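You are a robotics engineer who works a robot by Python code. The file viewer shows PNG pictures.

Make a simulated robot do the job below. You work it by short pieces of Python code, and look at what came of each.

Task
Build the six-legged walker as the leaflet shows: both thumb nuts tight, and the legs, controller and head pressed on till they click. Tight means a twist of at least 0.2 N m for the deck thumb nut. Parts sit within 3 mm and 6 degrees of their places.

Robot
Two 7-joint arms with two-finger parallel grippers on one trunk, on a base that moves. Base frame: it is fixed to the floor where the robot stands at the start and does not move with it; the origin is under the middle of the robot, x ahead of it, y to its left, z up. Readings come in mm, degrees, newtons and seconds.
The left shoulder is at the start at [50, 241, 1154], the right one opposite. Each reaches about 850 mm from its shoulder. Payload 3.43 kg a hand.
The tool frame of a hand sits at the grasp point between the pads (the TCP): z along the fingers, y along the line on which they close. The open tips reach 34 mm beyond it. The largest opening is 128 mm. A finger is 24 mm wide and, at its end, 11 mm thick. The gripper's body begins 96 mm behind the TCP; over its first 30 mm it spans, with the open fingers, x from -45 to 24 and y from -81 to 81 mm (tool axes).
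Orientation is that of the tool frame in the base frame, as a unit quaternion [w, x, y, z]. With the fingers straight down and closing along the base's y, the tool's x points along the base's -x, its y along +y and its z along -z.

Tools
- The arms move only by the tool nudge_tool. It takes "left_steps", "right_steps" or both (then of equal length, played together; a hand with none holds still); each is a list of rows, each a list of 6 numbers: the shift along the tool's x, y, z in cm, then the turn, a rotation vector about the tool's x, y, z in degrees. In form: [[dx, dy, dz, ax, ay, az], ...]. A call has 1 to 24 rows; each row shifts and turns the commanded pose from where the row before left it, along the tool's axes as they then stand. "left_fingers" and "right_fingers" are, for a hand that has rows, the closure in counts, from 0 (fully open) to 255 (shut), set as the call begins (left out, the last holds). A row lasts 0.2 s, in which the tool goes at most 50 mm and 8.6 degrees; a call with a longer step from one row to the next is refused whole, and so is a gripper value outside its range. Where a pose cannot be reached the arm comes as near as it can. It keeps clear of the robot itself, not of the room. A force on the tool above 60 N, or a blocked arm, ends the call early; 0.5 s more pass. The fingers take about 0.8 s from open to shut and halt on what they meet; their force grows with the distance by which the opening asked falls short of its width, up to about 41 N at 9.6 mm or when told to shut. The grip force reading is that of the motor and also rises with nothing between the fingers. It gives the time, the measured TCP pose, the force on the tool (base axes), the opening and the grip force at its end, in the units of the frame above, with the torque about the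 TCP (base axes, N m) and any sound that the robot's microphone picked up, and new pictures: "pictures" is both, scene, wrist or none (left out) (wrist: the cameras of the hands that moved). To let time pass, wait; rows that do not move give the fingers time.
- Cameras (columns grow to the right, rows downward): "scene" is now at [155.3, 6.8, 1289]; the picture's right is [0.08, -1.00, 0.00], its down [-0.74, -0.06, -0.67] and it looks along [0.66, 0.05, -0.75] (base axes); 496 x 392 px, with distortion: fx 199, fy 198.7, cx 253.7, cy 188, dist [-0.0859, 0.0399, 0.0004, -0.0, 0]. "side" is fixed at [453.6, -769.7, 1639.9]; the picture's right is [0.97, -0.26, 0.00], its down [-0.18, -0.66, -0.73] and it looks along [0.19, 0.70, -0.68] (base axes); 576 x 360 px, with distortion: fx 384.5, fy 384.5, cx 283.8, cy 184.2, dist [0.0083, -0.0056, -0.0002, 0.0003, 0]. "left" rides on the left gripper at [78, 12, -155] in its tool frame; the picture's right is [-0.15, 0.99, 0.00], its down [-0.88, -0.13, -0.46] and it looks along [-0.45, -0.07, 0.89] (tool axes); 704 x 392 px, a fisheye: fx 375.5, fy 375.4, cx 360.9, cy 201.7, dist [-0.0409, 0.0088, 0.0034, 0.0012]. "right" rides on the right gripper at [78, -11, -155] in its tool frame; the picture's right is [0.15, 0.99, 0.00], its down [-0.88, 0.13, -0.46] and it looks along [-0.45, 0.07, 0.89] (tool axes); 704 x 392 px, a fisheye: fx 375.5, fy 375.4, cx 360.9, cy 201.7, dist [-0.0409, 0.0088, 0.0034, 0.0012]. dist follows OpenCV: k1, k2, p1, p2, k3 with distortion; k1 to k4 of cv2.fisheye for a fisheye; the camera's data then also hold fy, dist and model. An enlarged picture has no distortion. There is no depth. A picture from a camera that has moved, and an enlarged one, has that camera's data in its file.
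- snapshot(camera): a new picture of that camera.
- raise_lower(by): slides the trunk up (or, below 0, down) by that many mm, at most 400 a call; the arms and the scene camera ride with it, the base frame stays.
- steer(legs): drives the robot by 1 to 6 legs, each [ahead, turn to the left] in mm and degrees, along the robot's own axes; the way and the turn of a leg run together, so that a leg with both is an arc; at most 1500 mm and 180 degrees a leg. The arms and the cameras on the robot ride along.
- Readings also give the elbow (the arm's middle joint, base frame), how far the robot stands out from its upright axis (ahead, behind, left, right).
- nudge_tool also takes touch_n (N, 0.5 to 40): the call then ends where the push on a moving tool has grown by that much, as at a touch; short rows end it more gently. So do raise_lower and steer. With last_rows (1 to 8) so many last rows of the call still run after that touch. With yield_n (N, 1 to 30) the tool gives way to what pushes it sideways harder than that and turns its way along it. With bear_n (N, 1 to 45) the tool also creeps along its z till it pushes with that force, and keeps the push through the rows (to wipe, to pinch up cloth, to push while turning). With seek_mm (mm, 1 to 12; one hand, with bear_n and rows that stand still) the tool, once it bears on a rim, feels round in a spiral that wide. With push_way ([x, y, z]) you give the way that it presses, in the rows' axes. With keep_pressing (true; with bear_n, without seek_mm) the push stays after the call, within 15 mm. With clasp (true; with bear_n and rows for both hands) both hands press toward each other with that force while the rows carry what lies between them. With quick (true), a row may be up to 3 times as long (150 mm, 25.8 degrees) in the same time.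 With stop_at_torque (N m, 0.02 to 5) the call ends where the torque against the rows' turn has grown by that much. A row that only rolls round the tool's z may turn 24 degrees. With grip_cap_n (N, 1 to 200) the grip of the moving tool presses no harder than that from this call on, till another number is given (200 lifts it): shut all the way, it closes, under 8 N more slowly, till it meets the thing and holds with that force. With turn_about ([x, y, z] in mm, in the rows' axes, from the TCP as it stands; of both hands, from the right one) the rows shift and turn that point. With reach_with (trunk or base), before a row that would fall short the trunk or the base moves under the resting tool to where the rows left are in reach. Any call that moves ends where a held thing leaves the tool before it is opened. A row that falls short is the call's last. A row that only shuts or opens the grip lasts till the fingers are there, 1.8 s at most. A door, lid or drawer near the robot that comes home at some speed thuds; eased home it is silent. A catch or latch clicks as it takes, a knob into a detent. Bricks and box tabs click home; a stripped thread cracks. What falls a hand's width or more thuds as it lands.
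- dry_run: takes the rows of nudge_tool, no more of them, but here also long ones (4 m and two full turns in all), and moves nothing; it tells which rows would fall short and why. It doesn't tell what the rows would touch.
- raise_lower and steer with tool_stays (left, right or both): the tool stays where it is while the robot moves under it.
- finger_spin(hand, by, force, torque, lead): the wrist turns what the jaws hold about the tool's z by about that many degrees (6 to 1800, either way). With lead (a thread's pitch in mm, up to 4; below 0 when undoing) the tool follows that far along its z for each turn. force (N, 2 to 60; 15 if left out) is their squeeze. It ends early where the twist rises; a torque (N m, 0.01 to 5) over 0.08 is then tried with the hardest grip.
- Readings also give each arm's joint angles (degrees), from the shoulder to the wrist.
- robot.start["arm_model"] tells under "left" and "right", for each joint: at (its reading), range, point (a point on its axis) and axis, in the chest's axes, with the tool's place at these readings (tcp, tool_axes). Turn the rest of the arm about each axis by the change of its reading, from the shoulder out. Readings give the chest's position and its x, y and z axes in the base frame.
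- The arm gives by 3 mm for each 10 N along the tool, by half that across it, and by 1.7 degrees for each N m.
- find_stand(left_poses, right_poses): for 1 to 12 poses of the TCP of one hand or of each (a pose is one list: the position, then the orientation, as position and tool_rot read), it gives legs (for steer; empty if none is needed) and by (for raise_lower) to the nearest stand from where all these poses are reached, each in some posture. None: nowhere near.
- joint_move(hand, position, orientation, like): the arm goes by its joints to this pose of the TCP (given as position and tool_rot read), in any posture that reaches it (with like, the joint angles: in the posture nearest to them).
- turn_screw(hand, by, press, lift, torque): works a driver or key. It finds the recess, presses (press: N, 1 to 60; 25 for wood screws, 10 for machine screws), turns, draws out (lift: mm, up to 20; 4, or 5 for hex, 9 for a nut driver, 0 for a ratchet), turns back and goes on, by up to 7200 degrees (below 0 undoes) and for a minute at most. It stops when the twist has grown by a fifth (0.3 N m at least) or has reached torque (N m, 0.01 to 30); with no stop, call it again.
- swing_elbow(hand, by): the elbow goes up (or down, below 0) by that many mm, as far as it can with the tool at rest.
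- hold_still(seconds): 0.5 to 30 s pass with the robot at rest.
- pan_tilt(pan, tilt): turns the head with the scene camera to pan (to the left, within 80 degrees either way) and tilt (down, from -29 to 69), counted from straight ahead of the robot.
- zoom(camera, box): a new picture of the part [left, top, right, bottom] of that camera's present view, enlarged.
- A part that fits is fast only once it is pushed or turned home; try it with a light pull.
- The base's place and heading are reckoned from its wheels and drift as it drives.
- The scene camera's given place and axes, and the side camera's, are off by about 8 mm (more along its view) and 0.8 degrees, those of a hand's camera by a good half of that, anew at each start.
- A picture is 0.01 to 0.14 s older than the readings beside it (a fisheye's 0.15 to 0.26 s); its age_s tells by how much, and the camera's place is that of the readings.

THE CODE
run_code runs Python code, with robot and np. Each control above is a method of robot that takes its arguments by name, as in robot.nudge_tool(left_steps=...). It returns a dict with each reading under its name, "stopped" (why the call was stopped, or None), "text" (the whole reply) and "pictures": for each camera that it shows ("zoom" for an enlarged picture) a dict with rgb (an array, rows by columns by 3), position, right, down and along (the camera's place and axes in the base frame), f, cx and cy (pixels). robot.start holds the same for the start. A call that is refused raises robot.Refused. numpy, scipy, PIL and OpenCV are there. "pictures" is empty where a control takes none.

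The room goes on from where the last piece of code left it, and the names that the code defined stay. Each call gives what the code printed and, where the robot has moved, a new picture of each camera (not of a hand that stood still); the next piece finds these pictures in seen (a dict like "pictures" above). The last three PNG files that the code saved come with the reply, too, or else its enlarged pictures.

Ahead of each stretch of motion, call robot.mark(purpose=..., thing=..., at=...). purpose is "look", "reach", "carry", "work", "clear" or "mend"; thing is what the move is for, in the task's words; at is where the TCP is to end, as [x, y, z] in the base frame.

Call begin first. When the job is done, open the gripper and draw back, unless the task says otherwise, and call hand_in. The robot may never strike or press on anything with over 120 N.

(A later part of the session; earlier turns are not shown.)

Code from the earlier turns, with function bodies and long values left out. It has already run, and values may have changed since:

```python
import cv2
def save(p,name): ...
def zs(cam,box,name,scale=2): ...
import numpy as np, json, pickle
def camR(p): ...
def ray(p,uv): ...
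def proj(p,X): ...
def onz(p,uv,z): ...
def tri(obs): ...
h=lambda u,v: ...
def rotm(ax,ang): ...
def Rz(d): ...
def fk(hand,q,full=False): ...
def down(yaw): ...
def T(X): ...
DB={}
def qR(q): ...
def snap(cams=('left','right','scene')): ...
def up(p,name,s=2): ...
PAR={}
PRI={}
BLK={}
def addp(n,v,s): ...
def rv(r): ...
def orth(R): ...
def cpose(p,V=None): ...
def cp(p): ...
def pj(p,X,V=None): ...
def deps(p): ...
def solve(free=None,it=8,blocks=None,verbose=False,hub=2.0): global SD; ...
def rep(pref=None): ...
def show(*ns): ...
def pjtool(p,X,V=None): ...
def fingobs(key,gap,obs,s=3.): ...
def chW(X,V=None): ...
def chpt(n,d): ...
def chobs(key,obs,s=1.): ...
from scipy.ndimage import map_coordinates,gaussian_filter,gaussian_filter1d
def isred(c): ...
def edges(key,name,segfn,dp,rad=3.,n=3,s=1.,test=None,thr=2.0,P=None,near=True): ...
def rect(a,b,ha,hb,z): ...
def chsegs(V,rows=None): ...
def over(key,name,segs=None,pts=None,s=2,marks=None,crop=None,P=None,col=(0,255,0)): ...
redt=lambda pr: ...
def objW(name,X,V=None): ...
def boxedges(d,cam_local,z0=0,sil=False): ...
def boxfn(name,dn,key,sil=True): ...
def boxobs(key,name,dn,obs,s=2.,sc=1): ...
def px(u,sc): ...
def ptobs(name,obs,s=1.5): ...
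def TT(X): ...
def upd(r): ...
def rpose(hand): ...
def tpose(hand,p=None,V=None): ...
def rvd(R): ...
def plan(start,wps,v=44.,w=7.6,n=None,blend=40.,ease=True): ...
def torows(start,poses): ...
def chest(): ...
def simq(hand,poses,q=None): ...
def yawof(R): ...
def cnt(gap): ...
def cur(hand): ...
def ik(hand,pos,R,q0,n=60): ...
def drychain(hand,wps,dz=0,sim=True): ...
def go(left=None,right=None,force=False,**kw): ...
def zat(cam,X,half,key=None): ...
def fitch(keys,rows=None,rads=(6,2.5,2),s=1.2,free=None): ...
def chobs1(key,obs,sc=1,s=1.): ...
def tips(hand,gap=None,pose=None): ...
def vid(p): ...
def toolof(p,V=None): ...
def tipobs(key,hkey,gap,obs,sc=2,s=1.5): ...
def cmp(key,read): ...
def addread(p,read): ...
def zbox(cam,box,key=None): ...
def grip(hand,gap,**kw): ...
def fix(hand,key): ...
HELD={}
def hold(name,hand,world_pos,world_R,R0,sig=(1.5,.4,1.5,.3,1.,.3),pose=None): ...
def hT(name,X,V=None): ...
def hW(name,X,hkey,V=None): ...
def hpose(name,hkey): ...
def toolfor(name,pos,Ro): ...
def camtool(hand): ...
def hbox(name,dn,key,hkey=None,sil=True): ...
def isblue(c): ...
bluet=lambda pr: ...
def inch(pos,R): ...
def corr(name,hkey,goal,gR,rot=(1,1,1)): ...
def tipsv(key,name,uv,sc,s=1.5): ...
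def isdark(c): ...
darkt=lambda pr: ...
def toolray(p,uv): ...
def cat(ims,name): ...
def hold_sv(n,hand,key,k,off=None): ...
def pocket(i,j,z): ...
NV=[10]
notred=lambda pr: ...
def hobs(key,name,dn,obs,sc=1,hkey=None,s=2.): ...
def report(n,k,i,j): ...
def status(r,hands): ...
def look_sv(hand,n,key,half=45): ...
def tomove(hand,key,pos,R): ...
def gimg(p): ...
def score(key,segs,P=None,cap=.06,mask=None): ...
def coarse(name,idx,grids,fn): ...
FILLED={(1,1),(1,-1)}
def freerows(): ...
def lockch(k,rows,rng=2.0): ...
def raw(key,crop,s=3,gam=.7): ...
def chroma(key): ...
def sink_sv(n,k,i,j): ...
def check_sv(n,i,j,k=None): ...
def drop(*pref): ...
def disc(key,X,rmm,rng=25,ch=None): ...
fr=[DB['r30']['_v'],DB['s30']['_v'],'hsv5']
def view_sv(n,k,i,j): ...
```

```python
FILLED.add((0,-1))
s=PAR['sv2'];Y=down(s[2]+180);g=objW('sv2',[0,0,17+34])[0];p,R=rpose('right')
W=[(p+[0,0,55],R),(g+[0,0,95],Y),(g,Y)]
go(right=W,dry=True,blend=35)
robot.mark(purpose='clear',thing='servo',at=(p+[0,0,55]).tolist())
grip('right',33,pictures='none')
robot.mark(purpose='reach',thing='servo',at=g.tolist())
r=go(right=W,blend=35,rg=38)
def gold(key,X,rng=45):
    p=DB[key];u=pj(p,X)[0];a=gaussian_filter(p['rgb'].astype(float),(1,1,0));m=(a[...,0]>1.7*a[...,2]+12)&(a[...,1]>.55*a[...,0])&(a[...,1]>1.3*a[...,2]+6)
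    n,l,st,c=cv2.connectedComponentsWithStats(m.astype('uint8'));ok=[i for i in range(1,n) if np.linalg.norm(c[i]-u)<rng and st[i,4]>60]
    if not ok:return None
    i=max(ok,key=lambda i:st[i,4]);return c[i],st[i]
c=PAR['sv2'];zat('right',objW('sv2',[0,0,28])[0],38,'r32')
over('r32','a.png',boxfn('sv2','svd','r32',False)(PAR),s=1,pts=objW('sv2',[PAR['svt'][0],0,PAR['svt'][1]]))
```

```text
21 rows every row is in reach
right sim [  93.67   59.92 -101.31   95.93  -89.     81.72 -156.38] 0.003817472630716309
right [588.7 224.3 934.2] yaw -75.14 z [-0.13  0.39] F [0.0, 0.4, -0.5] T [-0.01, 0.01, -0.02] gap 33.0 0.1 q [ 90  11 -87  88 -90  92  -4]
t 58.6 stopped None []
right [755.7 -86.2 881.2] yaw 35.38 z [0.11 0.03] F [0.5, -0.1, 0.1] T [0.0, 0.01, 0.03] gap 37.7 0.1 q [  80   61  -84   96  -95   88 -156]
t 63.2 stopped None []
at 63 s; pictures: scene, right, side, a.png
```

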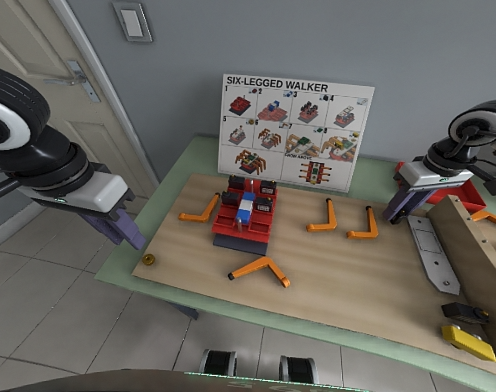

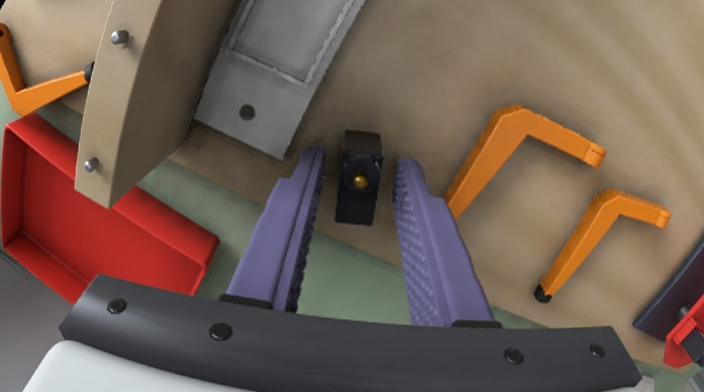

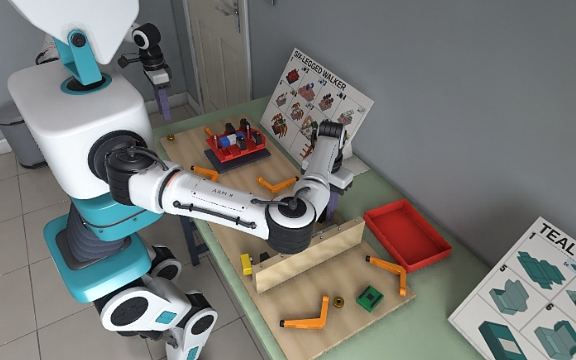

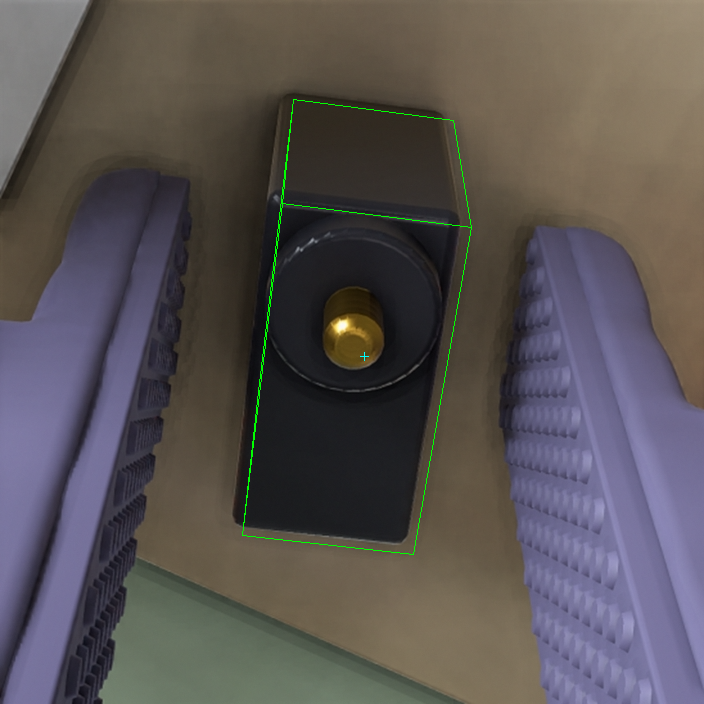

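```python
zbox('right',[185,0,375,170],'r32d');zbox('right',[435,85,680,310],'r32m')
boxobs('r32','sv2','svd2',[((1,-1,0),(281,92)),((1,1,0),(446,113)),((1,-1,1),(268,191)),((1,1,1),(459,212)),((-1,-1,1),(232,524)),((-1,1,1),(409,546))],s=3);tipsv('r32','sv2',(353,349),1,s=3)
solve([DB['r32']['_v'],'sv2']);rep(['sv2pt_r32'])
grip('right',0)
hold_sv('sv2','right','r32',180)
def studs(key,rng=25,s=1.):
    ob=[]
    for sg in(-1,1):
        d=disc(key,chW(chpt(('s',sg),PAR['chd']))[0],2.8,rng)
        if d is not None and d[0]>8: ob.append((('s',sg),d[1]))
        print('stud',sg,d)
    if ob: chobs1(key,ob,s=s)
def check_sv(n,i,j):
    hn='h'+n;hand=HELD[hn][0];NV[0]+=5;k=hand[0]+str(NV[0]);kz=k+'z';ks='s'+str(NV[0]);snap(('scene',))
    t,R=rpose(hand);c=pocket(i,j,0)[0]
    zat(hand,t+R@[0,0,58],95,k);zat(hand,t+R@(PAR[hn][:3]+[3,0,-10]),38,kz);zat('scene',c+[0,0,5],60,ks)
    fr=[DB[k]['_v'],deps(DB[ks])[1],hn];rows=freerows()
    solve(fr);studs(k);solve(fr)
    fitch([k,ks],rows=rows,rads=(3,2),free=fr)
    a,b=chroma(kz),chroma(ks);f1=hbox(hn,'svd2',a,sil=True);f2=hbox(hn,'svd',b,k,sil=True);f3=hbox(hn,'svd2',a,sil=False)
    fn=lambda:score(a,f1(PAR),pjtool,cap=.08)+score(b,f2(PAR),cap=.08)+.5*score(a,f3(PAR),pjtool,cap=.04)
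    print(coarse(hn,[0,2,4],[np.arange(-1,1.1,.25),np.arange(-1.4,5,.7),np.arange(-2,2.1,1)],fn))
    m=PRI[hn][0].copy();m[[0,2,4]]=PAR[hn][[0,2,4]];PRI[hn]=(m,PRI[hn][1])
    for rad in(4,3):
        edges(kz,'che',lambda V:chsegs(V,[(i,j)]),['ch','chd'],rad=3,s=2,test=redt)
        edges(a,hn,hbox(hn,'svd2',a,sil=True),[hn,'svd2'],rad=rad,n=3,P=pjtool,s=2.5,thr=1.5)
        edges(b,hn,hbox(hn,'svd',b,k),[hn,'svd','mt_'+hand]+deps(DB[k]),rad=2.5,n=4,s=1.2,thr=2.5)
        solve(fr)
    rep(['che_'+k,'che_'+ks,hn,'read_'+DB[k]['_v']]);show(hn);report(n,k,i,j);view_sv(n,k,i,j)
    return k
hov=toolfor('hsv2',*pocket(-1,1,9));p,R=rpose('right')
robot.mark(purpose='carry',thing='servo',at=hov[0].tolist())
r=go(right=[(p+[0,0,128],R),(hov[0]+[0,0,57],hov[1]),hov],blend=45,v=33)
k=check_sv('sv2',-1,1)
```

```text
sv2pt_r32 12 rms 42.11 max 64.9 | 
right [755.  -85.8 883.2] yaw 35.38 z [0.11 0.03] F [0.2, 0.7, -1.1] T [0.0, 0.0, 0.01] gap 18.7 40.6 q [  80   61  -84   97  -95   88 -156]
t 64.0 stopped None []
sv2 [-1.66  0.   50.55  0.    0.16  0.  ]
right [515.  293.4 949.1] yaw -74.89 z [ 0.18 -0.14] F [-0.2, 0.0, -1.1] T [-0.02, 0.01, 0.0] gap 18.7 41.2 q [ 94  -5 -89  80 -86  92   3]
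t 69.0 stopped None []
stud -1 (np.float32(1.5639137), array([276.29, 589.89]), 1.08)
stud 1 (np.float32(18.127338), array([667.89, 621.56]), 1)
(np.float64(0.9582471026916797), (np.float64(0.25), np.float64(-0.7), np.float64(-1.0)))
read_v29_right 6 rms 1.63 max 3.4 | che_r35 13 rms 0.54 max 1.2 | che_s35 20 rms 0.63 max 1.2 | che_r35z 8 rms 0.73 max 1.4 | hsv2_r35zC 18 rms 0.32 max 0.6 | hsv2_s35C 16 rms 0.68 max 1.6 | 
hsv2 [-1.44 -0.33 50.01  0.03 -0.68  0.06] +- [0.15 0.1  0.3  0.19 0.31 0.19]
offset a,b,z [ 0.56 -0.18  7.53] rot [-0.99 -0.1  -0.03]
at 69 s; pictures: scene, right, side, a.png
```

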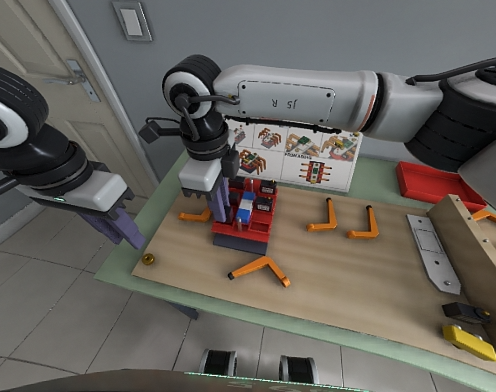

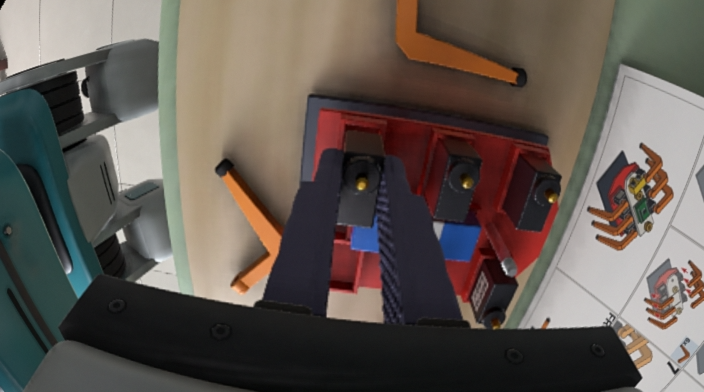

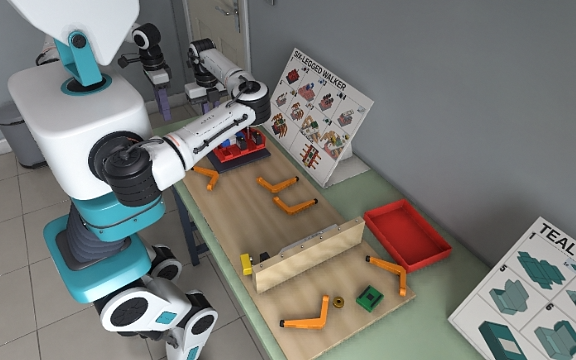

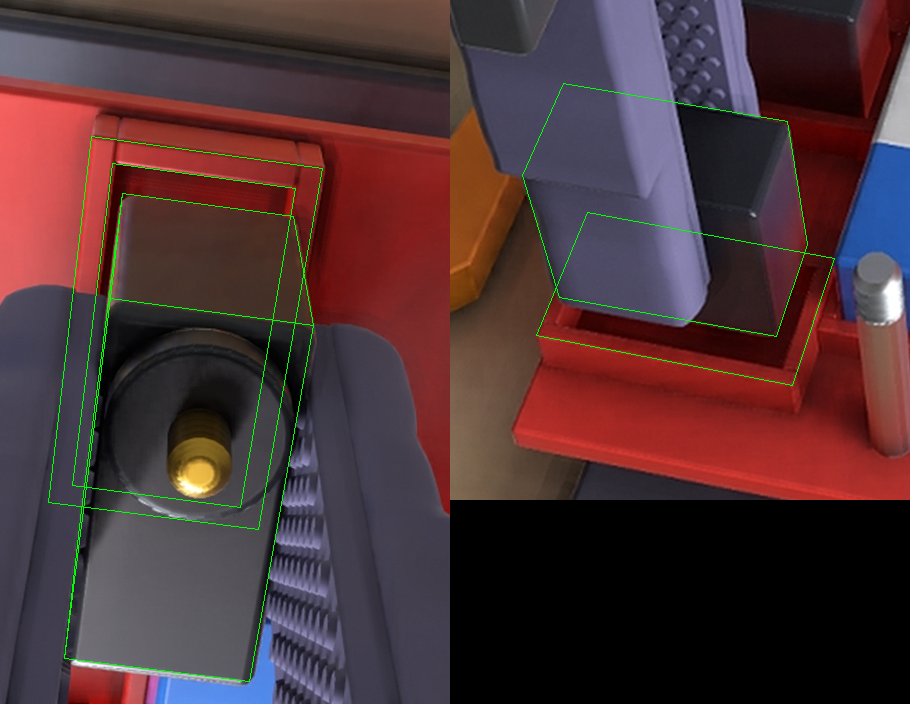

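```python
drop('sv2pt_r32')
sink_sv('sv2',k,-1,1);FILLED.add((-1,1))
over('r13h','a.png',boxfn('sv3','svd','r13h',False)(PAR),s=1.5)
```

```text
right [514.7 291.6 932.7] yaw -74.73 z [-0.16  0.55] F [0.3, 0.2, 0.6] T [-0.01, -0.01, -0.03] gap 18.7 41.3 q [ 93  -4 -90  81 -87  90   4]
t 70.9 stopped stopped in row 6 (right hand): the force on the tool changed by as much as was asked; the commanded pose now lies on the row's line, as far along as the tool got []
bottom at -8.888675720030847 (floor -10)
at 71 s; pictures: scene, right, side, a.png
```

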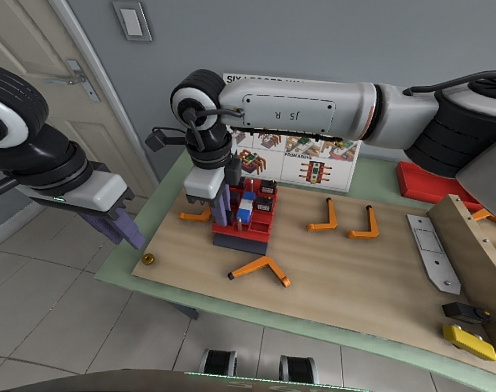

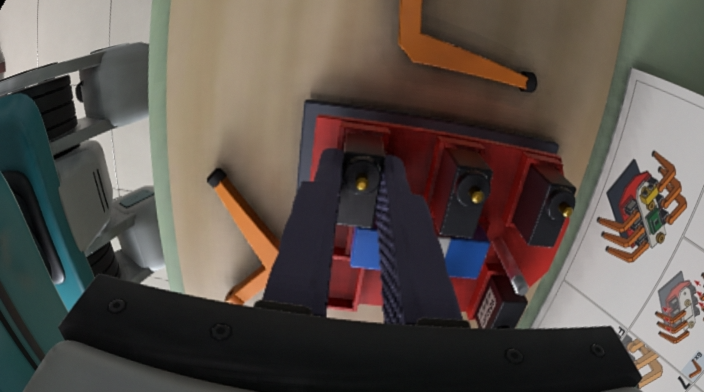

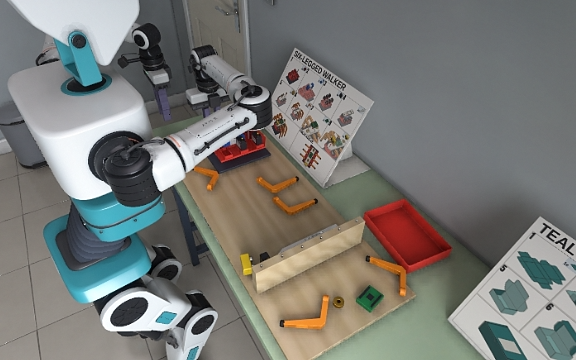

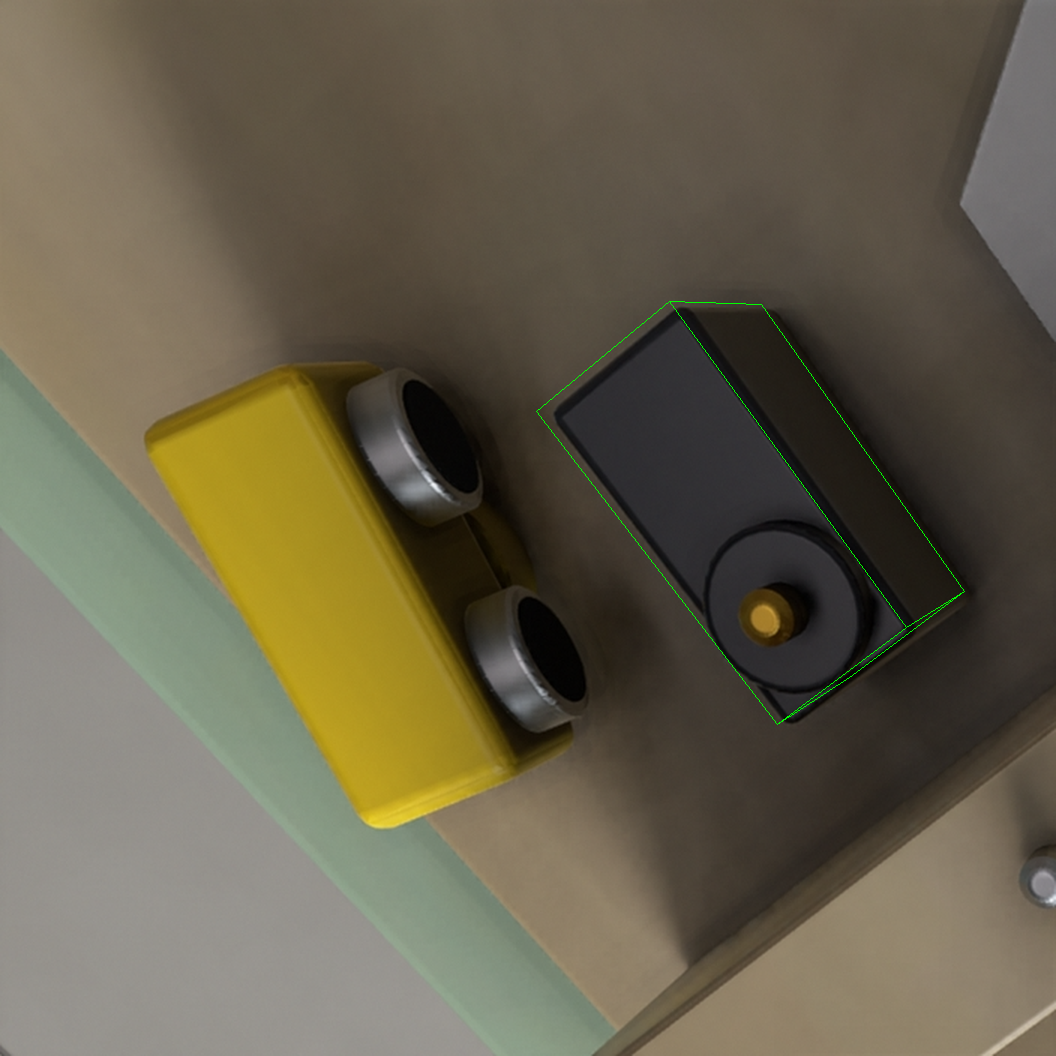

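```python
boxobs('r13h','sv3','svd',[((-1,-1,1),(551,416)),((-1,1,1),(683,303)),((1,-1,1),(791,725)),((1,1,0),(972,590)),((-1,1,0),(769,307))],sc=1.5);tipsv('r13h','sv3',(763,619),1.5)
addp('head',[525,-205,25],[30,30,30]);addp('hdd',[18,46,33,10],[4,4,6,6])
def headobs(key,obs,sc,s=3):
    p=DB[key];uv=px([o[1] for o in obs],sc);G=np.array([o[0] for o in obs],float)
    def f(V):
        d=V['hdd'];X=np.c_[G[:,0]*d[0]/2,G[:,1]*d[1]/2,d[3]+G[:,2]*(d[2]-d[3])];return ((pj(p,objW('head',X,V),V)-uv)/s).ravel()
    BLK['headpt_'+key]=(f,deps(p)+['head','hdd','bz'])
headobs('r13h',[((-1,1,1),(138,432)),((1,1,1),(297,360)),((1,-1,1),(514,777)),((-1,-1,1),(369,838)),((1,-1,0),(578,748))],1.5)
headobs('r1a',[((-1,-1,1),(616,238)),((1,-1,1),(586,343)),((1,1,1),(808,478)),((-1,1,1),(833,373)),((-1,1,0),(884,380)),((1,1,0),(860,476))],1.5)
headobs('s1a',[((1,-1,1),(846,642)),((-1,-1,1),(862,703)),((1,1,1),(708,577)),((1,1,0),(666,585)),((-1,1,0),(671,637))],2,s=2)
solve();rep(['head','sv3']);show('head','hdd','sv3')
d=PAR['hdd'];ze=PAR['bz'][0]+(d[2]+d[3])/2
E=onz(cp(DB['r13h']),px([(442,435),(552,652)],1.5),ze);s=PAR['sv3'];print('eyes in servo frame',(E-[s[0],s[1],0])@Rz(s[2]),'in head frame',(E-np.r_[PAR['head'][:2],0])@Rz(PAR['head'][2]))
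print('head corners in servo frame',(objW('head',[[d[0]/2,d[1]/2,0],[d[0]/2,-d[1]/2,0]])-[s[0],s[1],0])@Rz(s[2]));print(TT(np.r_[PAR['head'][:2],0]),TT(np.r_[s[:2],0]))
```

```text
sv3pt_r1a 12 rms 0.49 max 1.1 | sv3tip_r1a 2 rms 0.60 max 0.8 | sv3tip_r2b 2 rms 0.93 max 0.9 | sv3tip_s1a 2 rms 0.34 max 0.5 | sv3e_r1a 10 rms 0.60 max 1.5 | sv3e_s1a 15 rms 0.32 max 0.8 | sv3pt_r13h 10 rms 0.82 max 1.4 | sv3tip_r13h 2 rms 0.14 max 0.2 | headpt_r13h 10 rms 0.61 max 0.9 | headpt_r1a 12 rms 0.85 max 1.3 | headpt_s1a 10 rms 0.42 max 0.9 | 
head [ 517.91 -198.57   -0.3 ] +- [0.34 0.3  0.46]
hdd [20.76 47.09 30.81  9.17] +- [0.42 0.37 0.59 1.04]
sv3 [ 567.64 -206.37  -76.52] +- [0.24 0.25 0.31]
eyes in servo frame [[-27.6  -26.58 851.03]
 [ -3.03 -32.91 851.03]] in head frame [[ 17.39  12.94 851.03]
 [ 17.09 -12.43 851.03]]
head corners in servo frame [[-39.57 -30.85 831.04]
 [  6.16 -42.07 831.04]]
[[ 448.86 -325.85    0.  ]] [[ 494.88 -346.25    0.  ]]
at 71 s; pictures: none, as the robot has not moved
```

```python
s=PAR['sv3'];Y=down(s[2]);g=objW('sv3',[1,0.5,18+34])[0];p,R=rpose('right')
robot.mark(purpose='clear',thing='servo',at=(p+[0,0,55]).tolist())
grip('right',29,pictures='none')
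robot.mark(purpose='reach',thing='servo',at=g.tolist())
r=go(right=[(p+[0,0,62],R),(g+[0,0,112],Y),(g+[0,0,28],Y)],blend=35)
zat('right',objW('sv3',[0,-10,25])[0],50,'r36');solve([DB['r36']['_v']])
over('r36','a.png',boxfn('sv3','svd','r36',False)(PAR),s=1,pts=objW('sv3',[PAR['svt'][0],0,PAR['svt'][1]]))
```

```text
right [514.7 291.6 932.7] yaw -74.73 z [-0.16  0.55] F [-1.0, 0.2, 0.0] T [0.0, 0.03, -0.03] gap 28.8 0.1 q [ 93  -4 -90  81 -87  90   4]
t 71.6 stopped None []
right [ 569.  -210.4  908.4] yaw -76.19 z [-0.23 -0.11] F [1.1, 0.2, 0.5] T [-0.01, -0.01, -0.02] gap 28.8 0.0 q [ 84 102 -86 140 -90  88 -43]
t 75.4 stopped None []
at 75 s; pictures: scene, right, side, a.png
```

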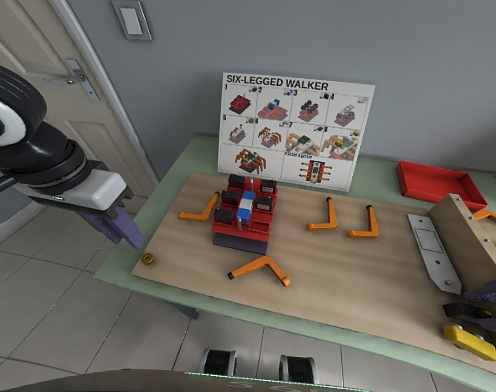

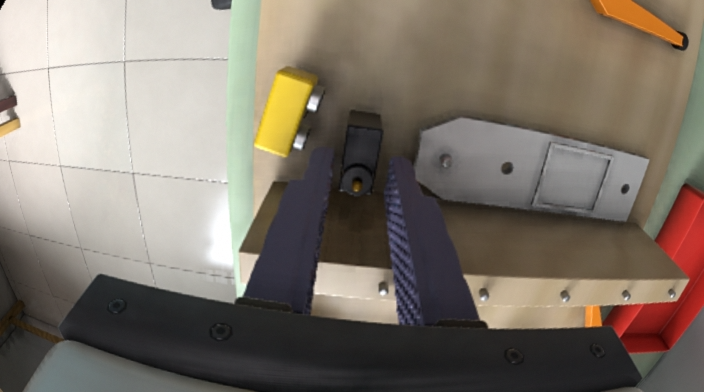

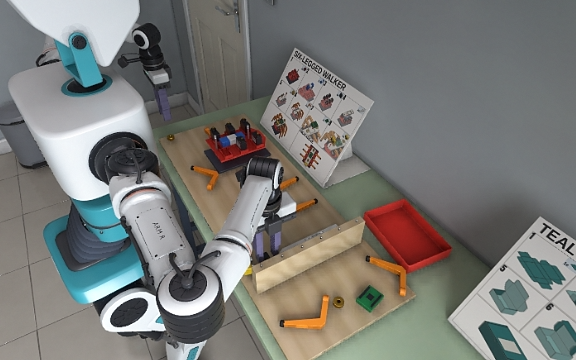

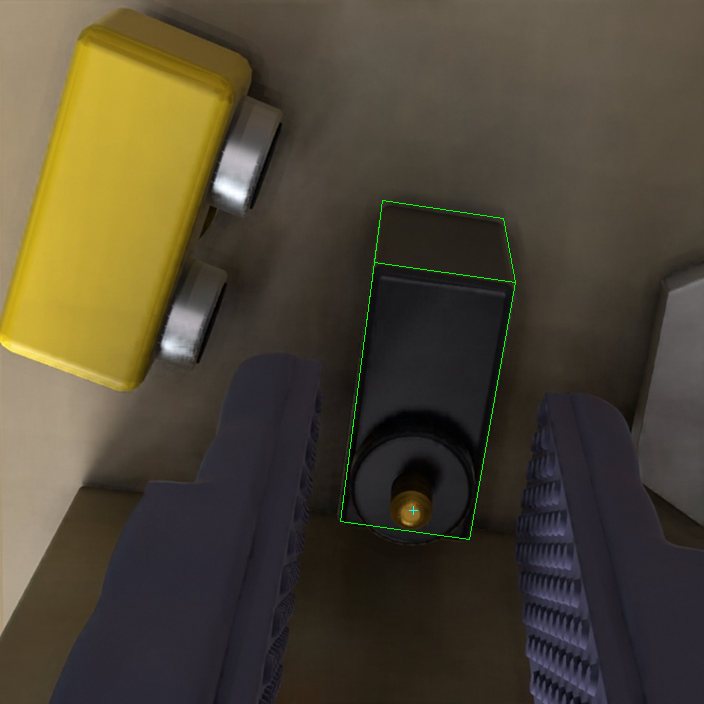

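```python
zbox('right',[405,105,660,230],'r36d');zbox('right',[520,130,630,225],'r36f')
boxobs('r36','sv3','svd',[((-1,-1,0),(381,203)),((-1,1,0),(503,220)),((-1,-1,1),(373,265)),((-1,1,1),(514,284))],s=2.5);tipsv('r36','sv3',(410,512),1,s=2)
solve([DB['r36']['_v'],'sv3'])
tg=tomove('right','r36',objW('sv3',[1,0.3,18+34])[0],down(PAR['sv3'][2]))
r=go(right=[tg],v=15)
grip('right',0)
zat('right',rpose('right')[0]+rpose('right')[1]@[3,0,44],38,'r37');solve([DB['r37']['_v']])
hold_sv('sv3','right','r37',0)
hov=toolfor('hsv3',*pocket(-1,-1,9));p,R=rpose('right')
robot.mark(purpose='carry',thing='servo',at=hov[0].tolist())
r=go(right=[(p+[0,0,120],R),(hov[0]+[0,0,52],hov[1]),hov],blend=35,v=32)
k=check_sv('sv3',-1,-1)
```

```text
right [ 566.4 -206.8  884.7] yaw -76.76 z [0.21 0.27] F [-0.4, 0.1, -0.3] T [0.02, -0.02, 0.0] gap 28.8 0.0 q [ 81 102 -90 140 -95  83 -41]
t 76.5 stopped None []
right [ 566.5 -206.9  884.7] yaw -76.76 z [0.21 0.27] F [0.1, 0.4, 0.9] T [0.01, 0.02, -0.02] gap 18.9 41.4 q [ 81 102 -90 140 -95  83 -41]
t 77.3 stopped None []
sv3 [ 0.24  0.   53.55  0.   -0.18  0.  ]
right [536.5 212.2 954.1] yaw -75.05 z [-0.36  0.28] F [-0.8, 0.8, -0.6] T [0.01, 0.0, 0.01] gap 18.9 41.1 q [ 93  11 -86  98 -86  93   6]
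t 81.8 stopped None []
stud -1 (np.float32(17.402773), array([305.67, 265.65]), 1)
stud 1 None
(np.float64(0.9806065865299093), (np.float64(0.5), np.float64(-0.7), np.float64(0.0)))
read_v33_right 6 rms 1.44 max 3.0 | che_r40 7 rms 0.33 max 0.5 | che_s40 16 rms 0.56 max 1.0 | che_r40z 7 rms 0.55 max 0.7 | hsv3_r40zC 15 rms 0.58 max 1.4 | hsv3_s40C 21 rms 0.68 max 1.9 | 
hsv3 [ 0.73 -0.22 52.82 -0.07 -0.36  0.06] +- [0.18 0.1  0.33 0.19 0.28 0.2 ]
offset a,b,z [1.7  0.9  9.48] rot [-0.09  0.2  -0.16]
at 82 s; pictures: scene, right, side, a.png
```

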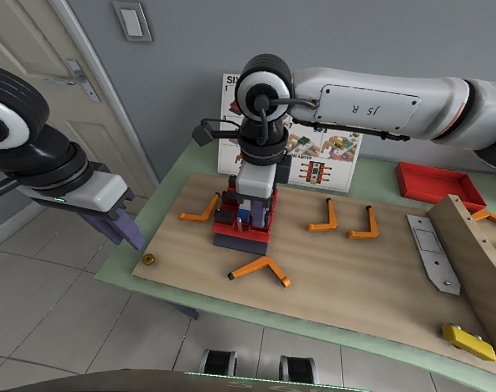

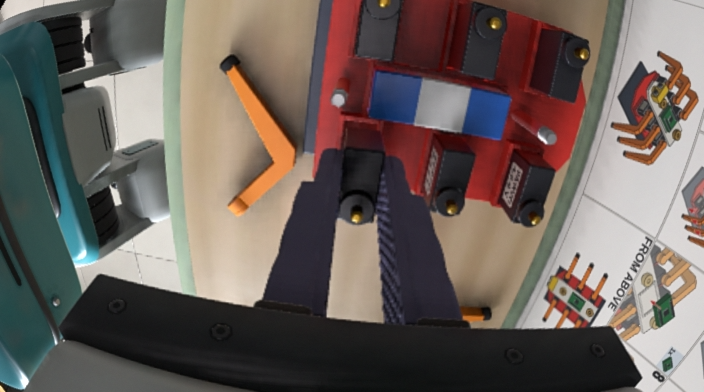

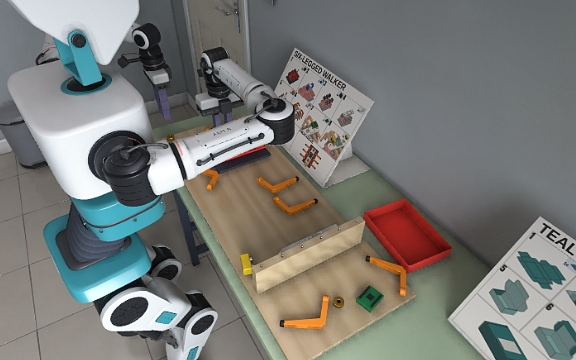

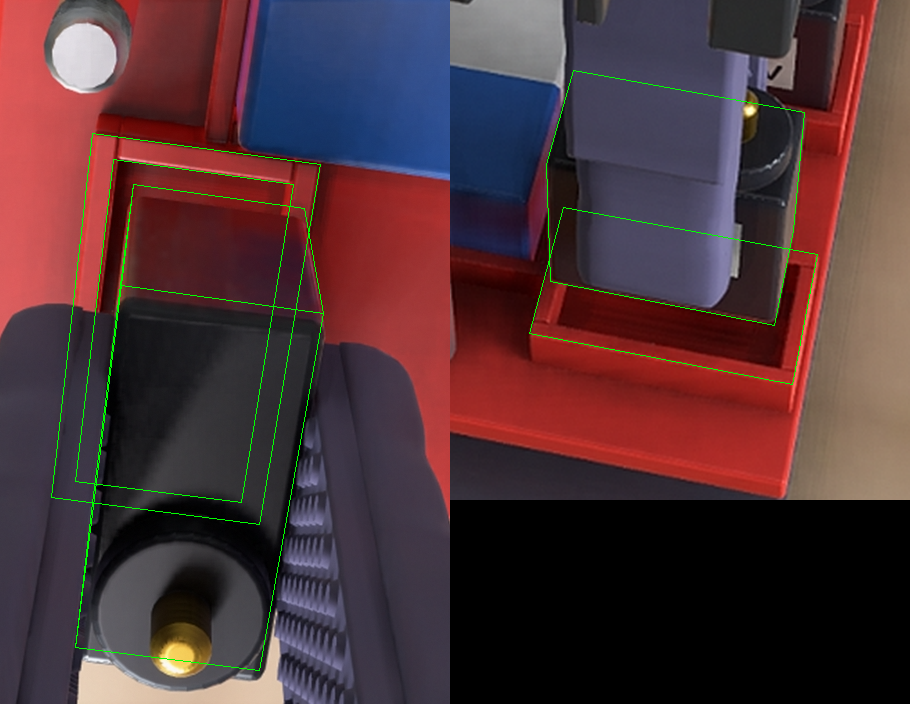

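```python
drop('hsv3_r40zC');PRI['hsv3']=(np.array([.24,0,53.3,0,-.2,0]),np.array([1,.3,1,.25,.6,.25]))
hobs('r40z','hsv3','svd2',[((-1,-1,0),(283,191)),((-1,1,0),(455,215)),((-1,-1,1),(269,295)),((-1,1,1),(475,320)),((1,-1,1),(229,662)),((1,1,1),(412,683))],s=2.5)
solve([DB['r40']['_v'],DB['s40']['_v'],'hsv3']);rep(['hsv3']);show('hsv3');report('sv3','r40',-1,-1)
zbox('right',[320,0,610,240],'r40w')
sink_sv('sv3','r40',-1,-1);FILLED.add((-1,-1))
up(DB['r36d'],'a.png',2);up(DB['r36f'],'b.png',1.5)
```

```text
hsv3_s40C 21 rms 0.72 max 1.9 | hsv3pt_r40z 12 rms 0.82 max 1.9 | 
hsv3 [ 0.29 -0.16 52.32 -0.01 -0.64 -0.12] +- [0.18 0.13 0.39 0.19 0.26 0.19]
offset a,b,z [1.68 0.55 9.99] rot [-0.37  0.25  0.01]
right [535.1 210.5 935.7] yaw -74.89 z [0.03 0.41] F [0.2, 0.0, 0.4] T [-0.02, 0.01, 0.02] gap 18.9 41.2 q [ 91  12 -88  99 -89  92   6]
t 83.7 stopped stopped in row 6 (right hand): the force on the tool changed by as much as was asked; the commanded pose now lies on the row's line, as far along as the tool got []
bottom at -8.408274336026011 (floor -10)
at 84 s; pictures: scene, right, side, a.png, b.png
```

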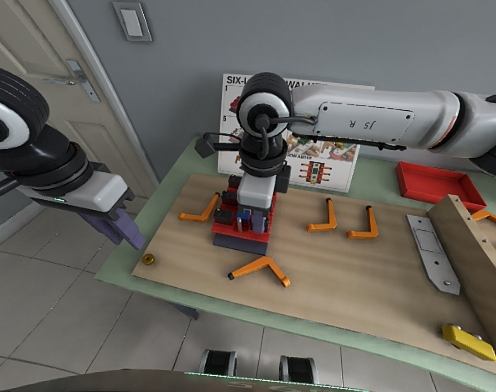

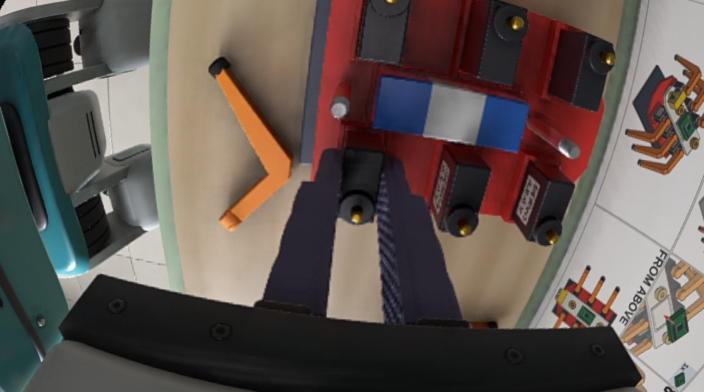

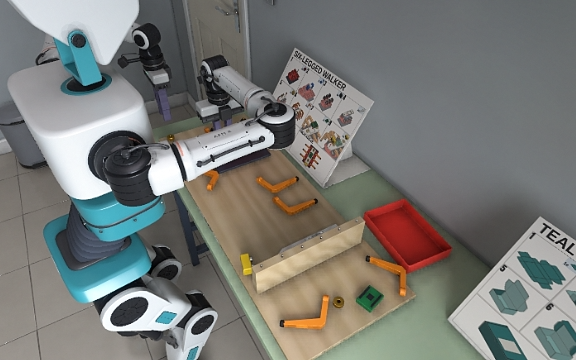

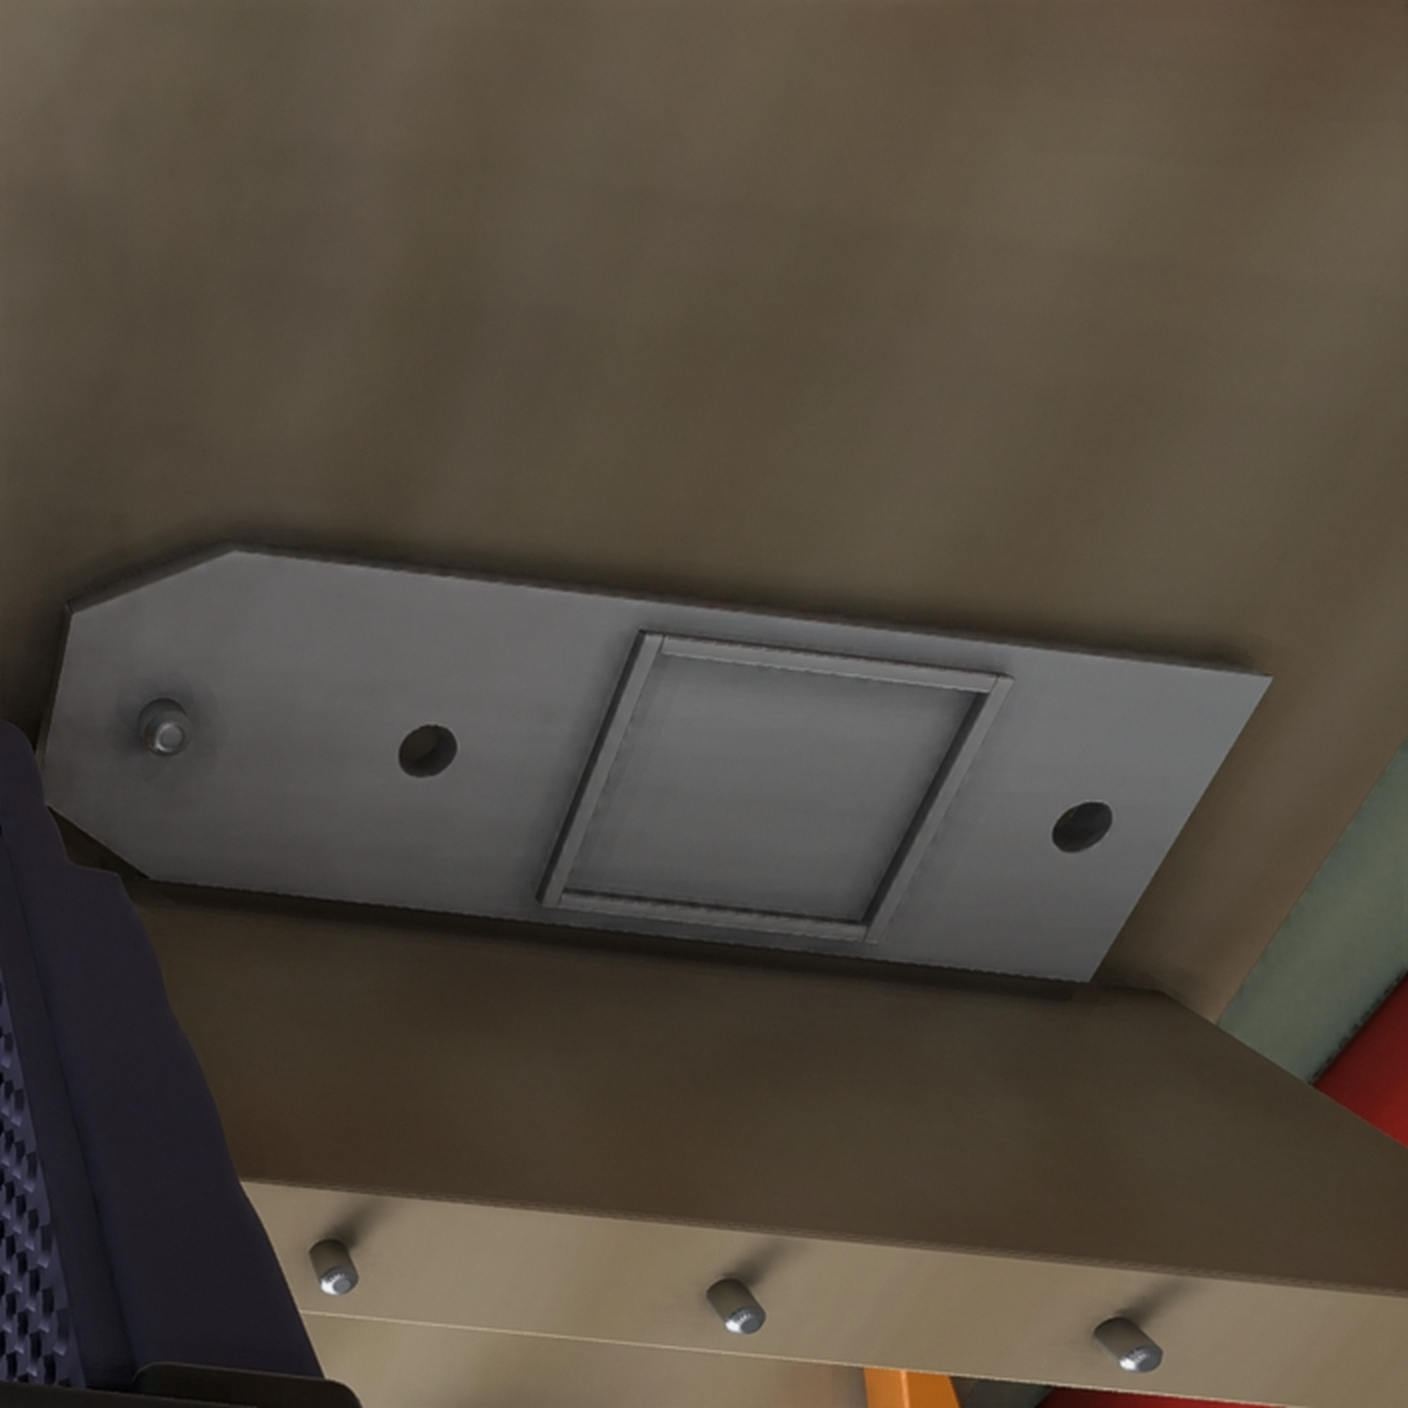

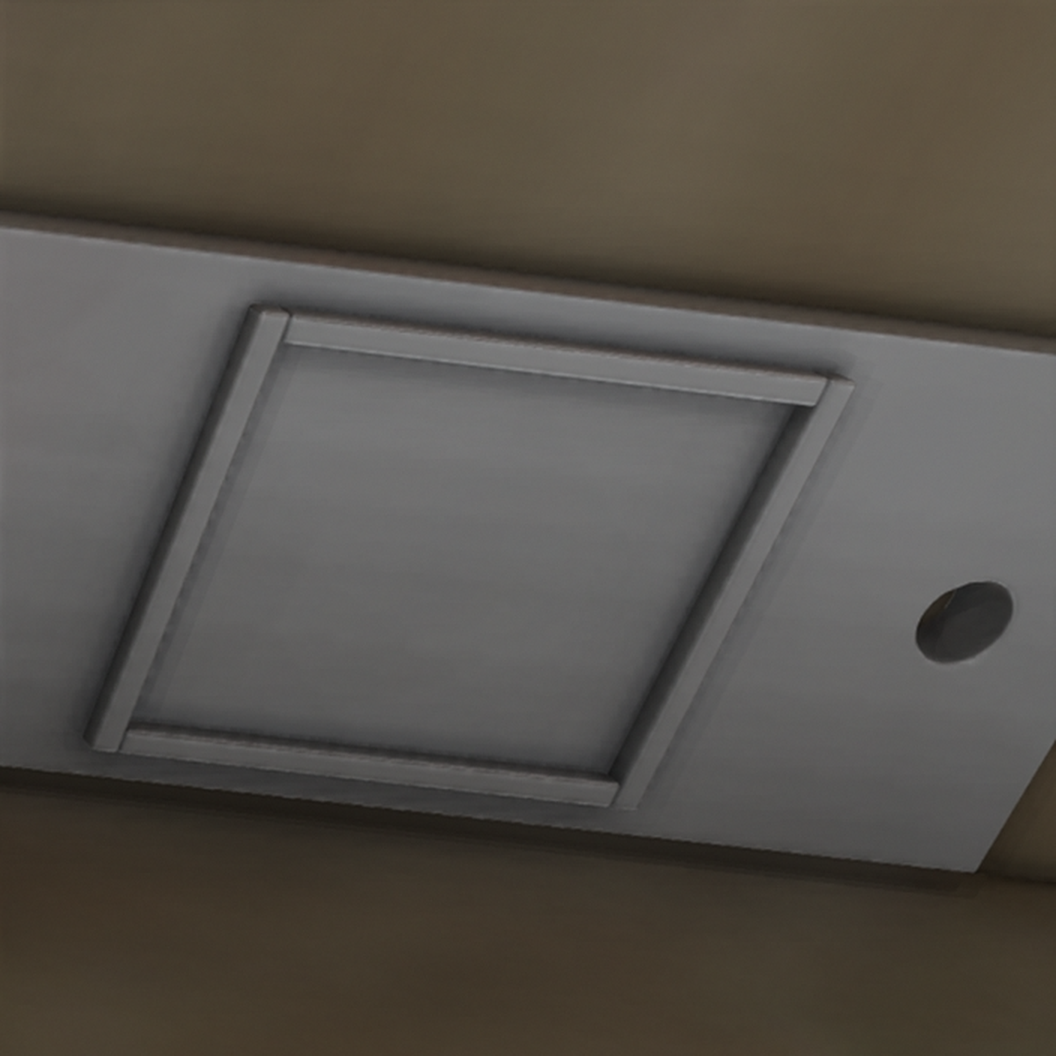

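```python
addp('deck',[680,-170,195],[30,30,30])
addp('dkd',[4,3,26,24,57,-57,93,7,-74,29,118,18,97],[2,2,4,4,8,8,8,4,8,4,8,5,8])
def dkpt(n,d):
    t=d[0];k=n[0]
    if k=='F':return [n[1]*d[2],n[2]*d[3],t+d[1]]
    if k=='f':return [n[1]*d[2],n[2]*d[3],t]
    if k=='h':return [d[4] if n[1]>0 else d[5],0,t]
    if k=='p':return [d[6],0,t+d[7]]
    if k=='r':return [d[8],n[1]*d[9],t]
    if k=='c':return [d[12],n[1]*d[9],t]
    if k=='n':return [d[10],n[1]*d[11],t]
def dkobs(key,obs,sc,s=1.5):
    p=DB[key];uv=px([o[1] for o in obs],sc)
    BLK['deckpt_'+key]=(lambda V:((pj(p,objW('deck',[dkpt(o[0],V['dkd']) for o in obs],V),V)-uv)/s).ravel(),deps(p)+['deck','dkd','bz'])
dkobs('r36d',[(('r',-1),(1272,676)),(('r',1),(1089,982)),(('c',-1),(236,550)),(('c',1),(149,877)),(('n',-1),(72,612)),(('h',1),(428,750)),(('h',-1),(1082,827)),(('p',),(168,739))],2,1)
dkobs('r36f',[(('F',1,-1),(261,311)),(('F',-1,-1),(855,382)),(('F',-1,1),(636,810)),(('F',1,1),(92,749)),(('f',1,-1),(249,304)),(('f',1,1),(83,738)),(('h',-1),(964,622)),(('r',1),(976,873))],1.5)
dkobs('r21d',[(('r',-1),(299,69)),(('c',-1),(338,843)),(('n',-1),(392,928)),(('h',-1),(448,186)),(('h',1),(451,715)),(('p',),(443,890)),(('F',-1,-1),(327,317)),(('F',1,-1),(340,598))],1.4)
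dkobs('r13d',[(('n',-1),(66,238)),(('n',1),(224,464)),(('c',1),(427,443)),(('c',-1),(146,3)),(('p',),(249,259)),(('h',1),(550,20))],1,2)
dkobs('s1a',[(('r',-1),(516,105)),(('r',1),(617,120)),(('c',1),(748,405)),(('n',1),(741,448)),(('h',1),(651,314)),(('h',-1),(576,134))],2,1)
for n,u in(('peg2',(340,1284)),('peg3',(745,1322)),('peg4',(1145,1361))): ptobs(n,[('r36d',u,2)])
ptobs('peg4',[('r21d',(554,490),1.4)])
solve();rep(['deck']);show('deck','dkd','bz','ch');print(TT(objW('deck',[[0,0,0],[0,PAR['dkd'][9],0]])))
def dksegs(d):
    P=[dkpt(n,d) for n in(('r',-1),('r',1),('c',1),('n',1),('n',-1),('c',-1))];S=[[P[i],P[(i+1)%6]] for i in range(6)]
    return np.array(S+rect(0,0,d[2],d[3],d[0]+d[1]))
def circ(c,r,n=16):
    th=np.linspace(0,2*np.pi,n+1);P=np.array(c)+np.c_[np.cos(th),np.sin(th),0*th]*r;return np.stack([P[:-1],P[1:]],1)
d=PAR['dkd'];over('r32d','a.png',objW('deck',np.r_[dksegs(d),circ(dkpt(('h',-1),d),4.5)].reshape(-1,3)),s=1.3)
```

```text
deckpt_r36d 16 rms 1.17 max 3.1 | deckpt_r36f 16 rms 0.60 max 1.2 | deckpt_r21d 16 rms 0.58 max 0.9 | deckpt_r13d 12 rms 0.94 max 2.1 | deckpt_s1a 12 rms 0.62 max 1.2 | 
deck [ 719.55 -168.1   195.02] +- [0.29 0.25 0.08]
dkd [  5.96   3.    30.27  24.25  56.9  -57.2  101.8    7.42 -74.08  28.94 119.61  15.96  96.22] +- [0.36 0.26 0.12 0.1  0.26 0.25 0.29 0.61 0.26 0.11 0.28 0.15 0.26]
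bz [831.05] +- [0.35]
ch [578.2  264.85 891.84  15.07] +- [0.16 0.16 0.32 0.04]
[[ 651.52 -348.6   831.05]
 [ 651.53 -377.55  831.05]]
at 84 s; pictures: a.png
```

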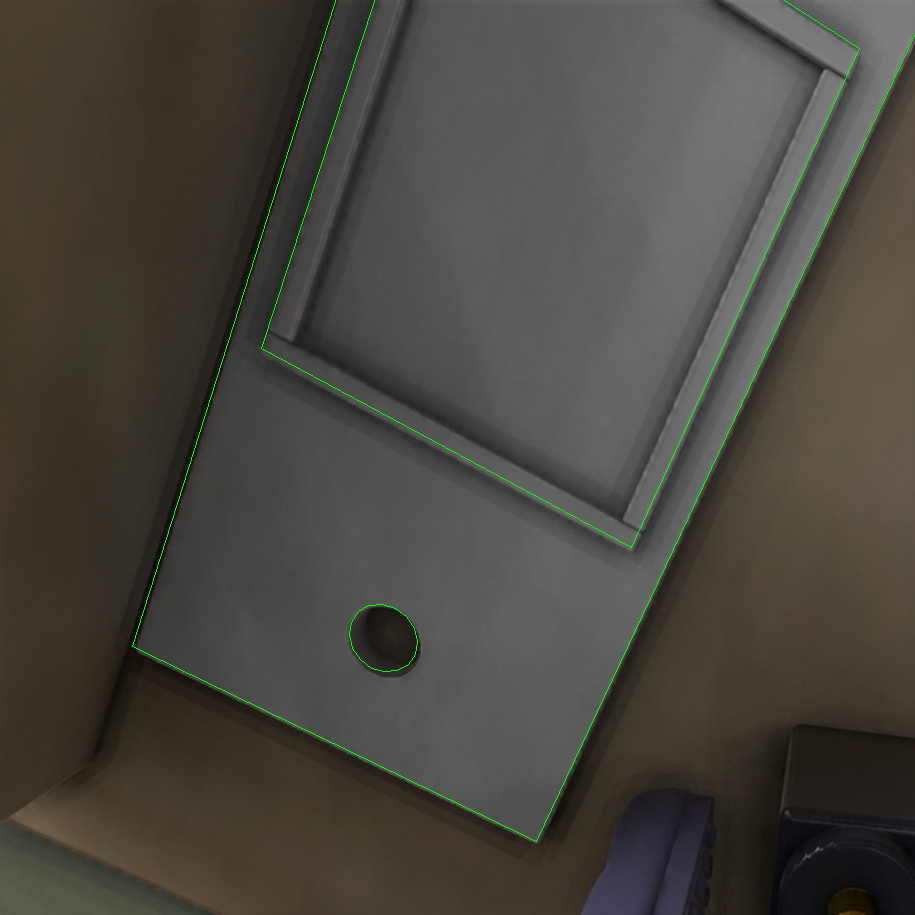

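```python
dk=PAR['deck'];Y=down(dk[2]-90-360);g=objW('deck',[0,0,6+34])[0];p,R=rpose('right')
robot.mark(purpose='clear',thing='servo',at=(p+[0,0,55]).tolist())
grip('right',30,pictures='none')
robot.mark(purpose='reach',thing='deck',at=g.tolist())
# out of the servo row first, then the fingers open on the way
r=go(right=[(p+[0,0,50],R),(p+(g-p)*[.3,.3,0]+[0,0,60],down(-120))],blend=25,pictures='none',ease=True)
```

```text
right [535.1 210.5 935.6] yaw -74.89 z [0.12 0.34] F [0.2, 0.3, -0.9] T [-0.01, 0.04, -0.01] gap 30.0 0.1 q [ 91  12 -88  99 -89  92   6]
t 84.4 stopped None []
right [592.2  96.6 996. ] yaw -120.00 z [-0.03  0.51] F [0.6, -0.2, 0.3] T [-0.01, 0.0, -0.02] gap 30.0 0.0 q [ 97  34 -83 112 -81  97  42]
t 86.8 stopped None []
at 87 s; pictures: scene, right, side
```

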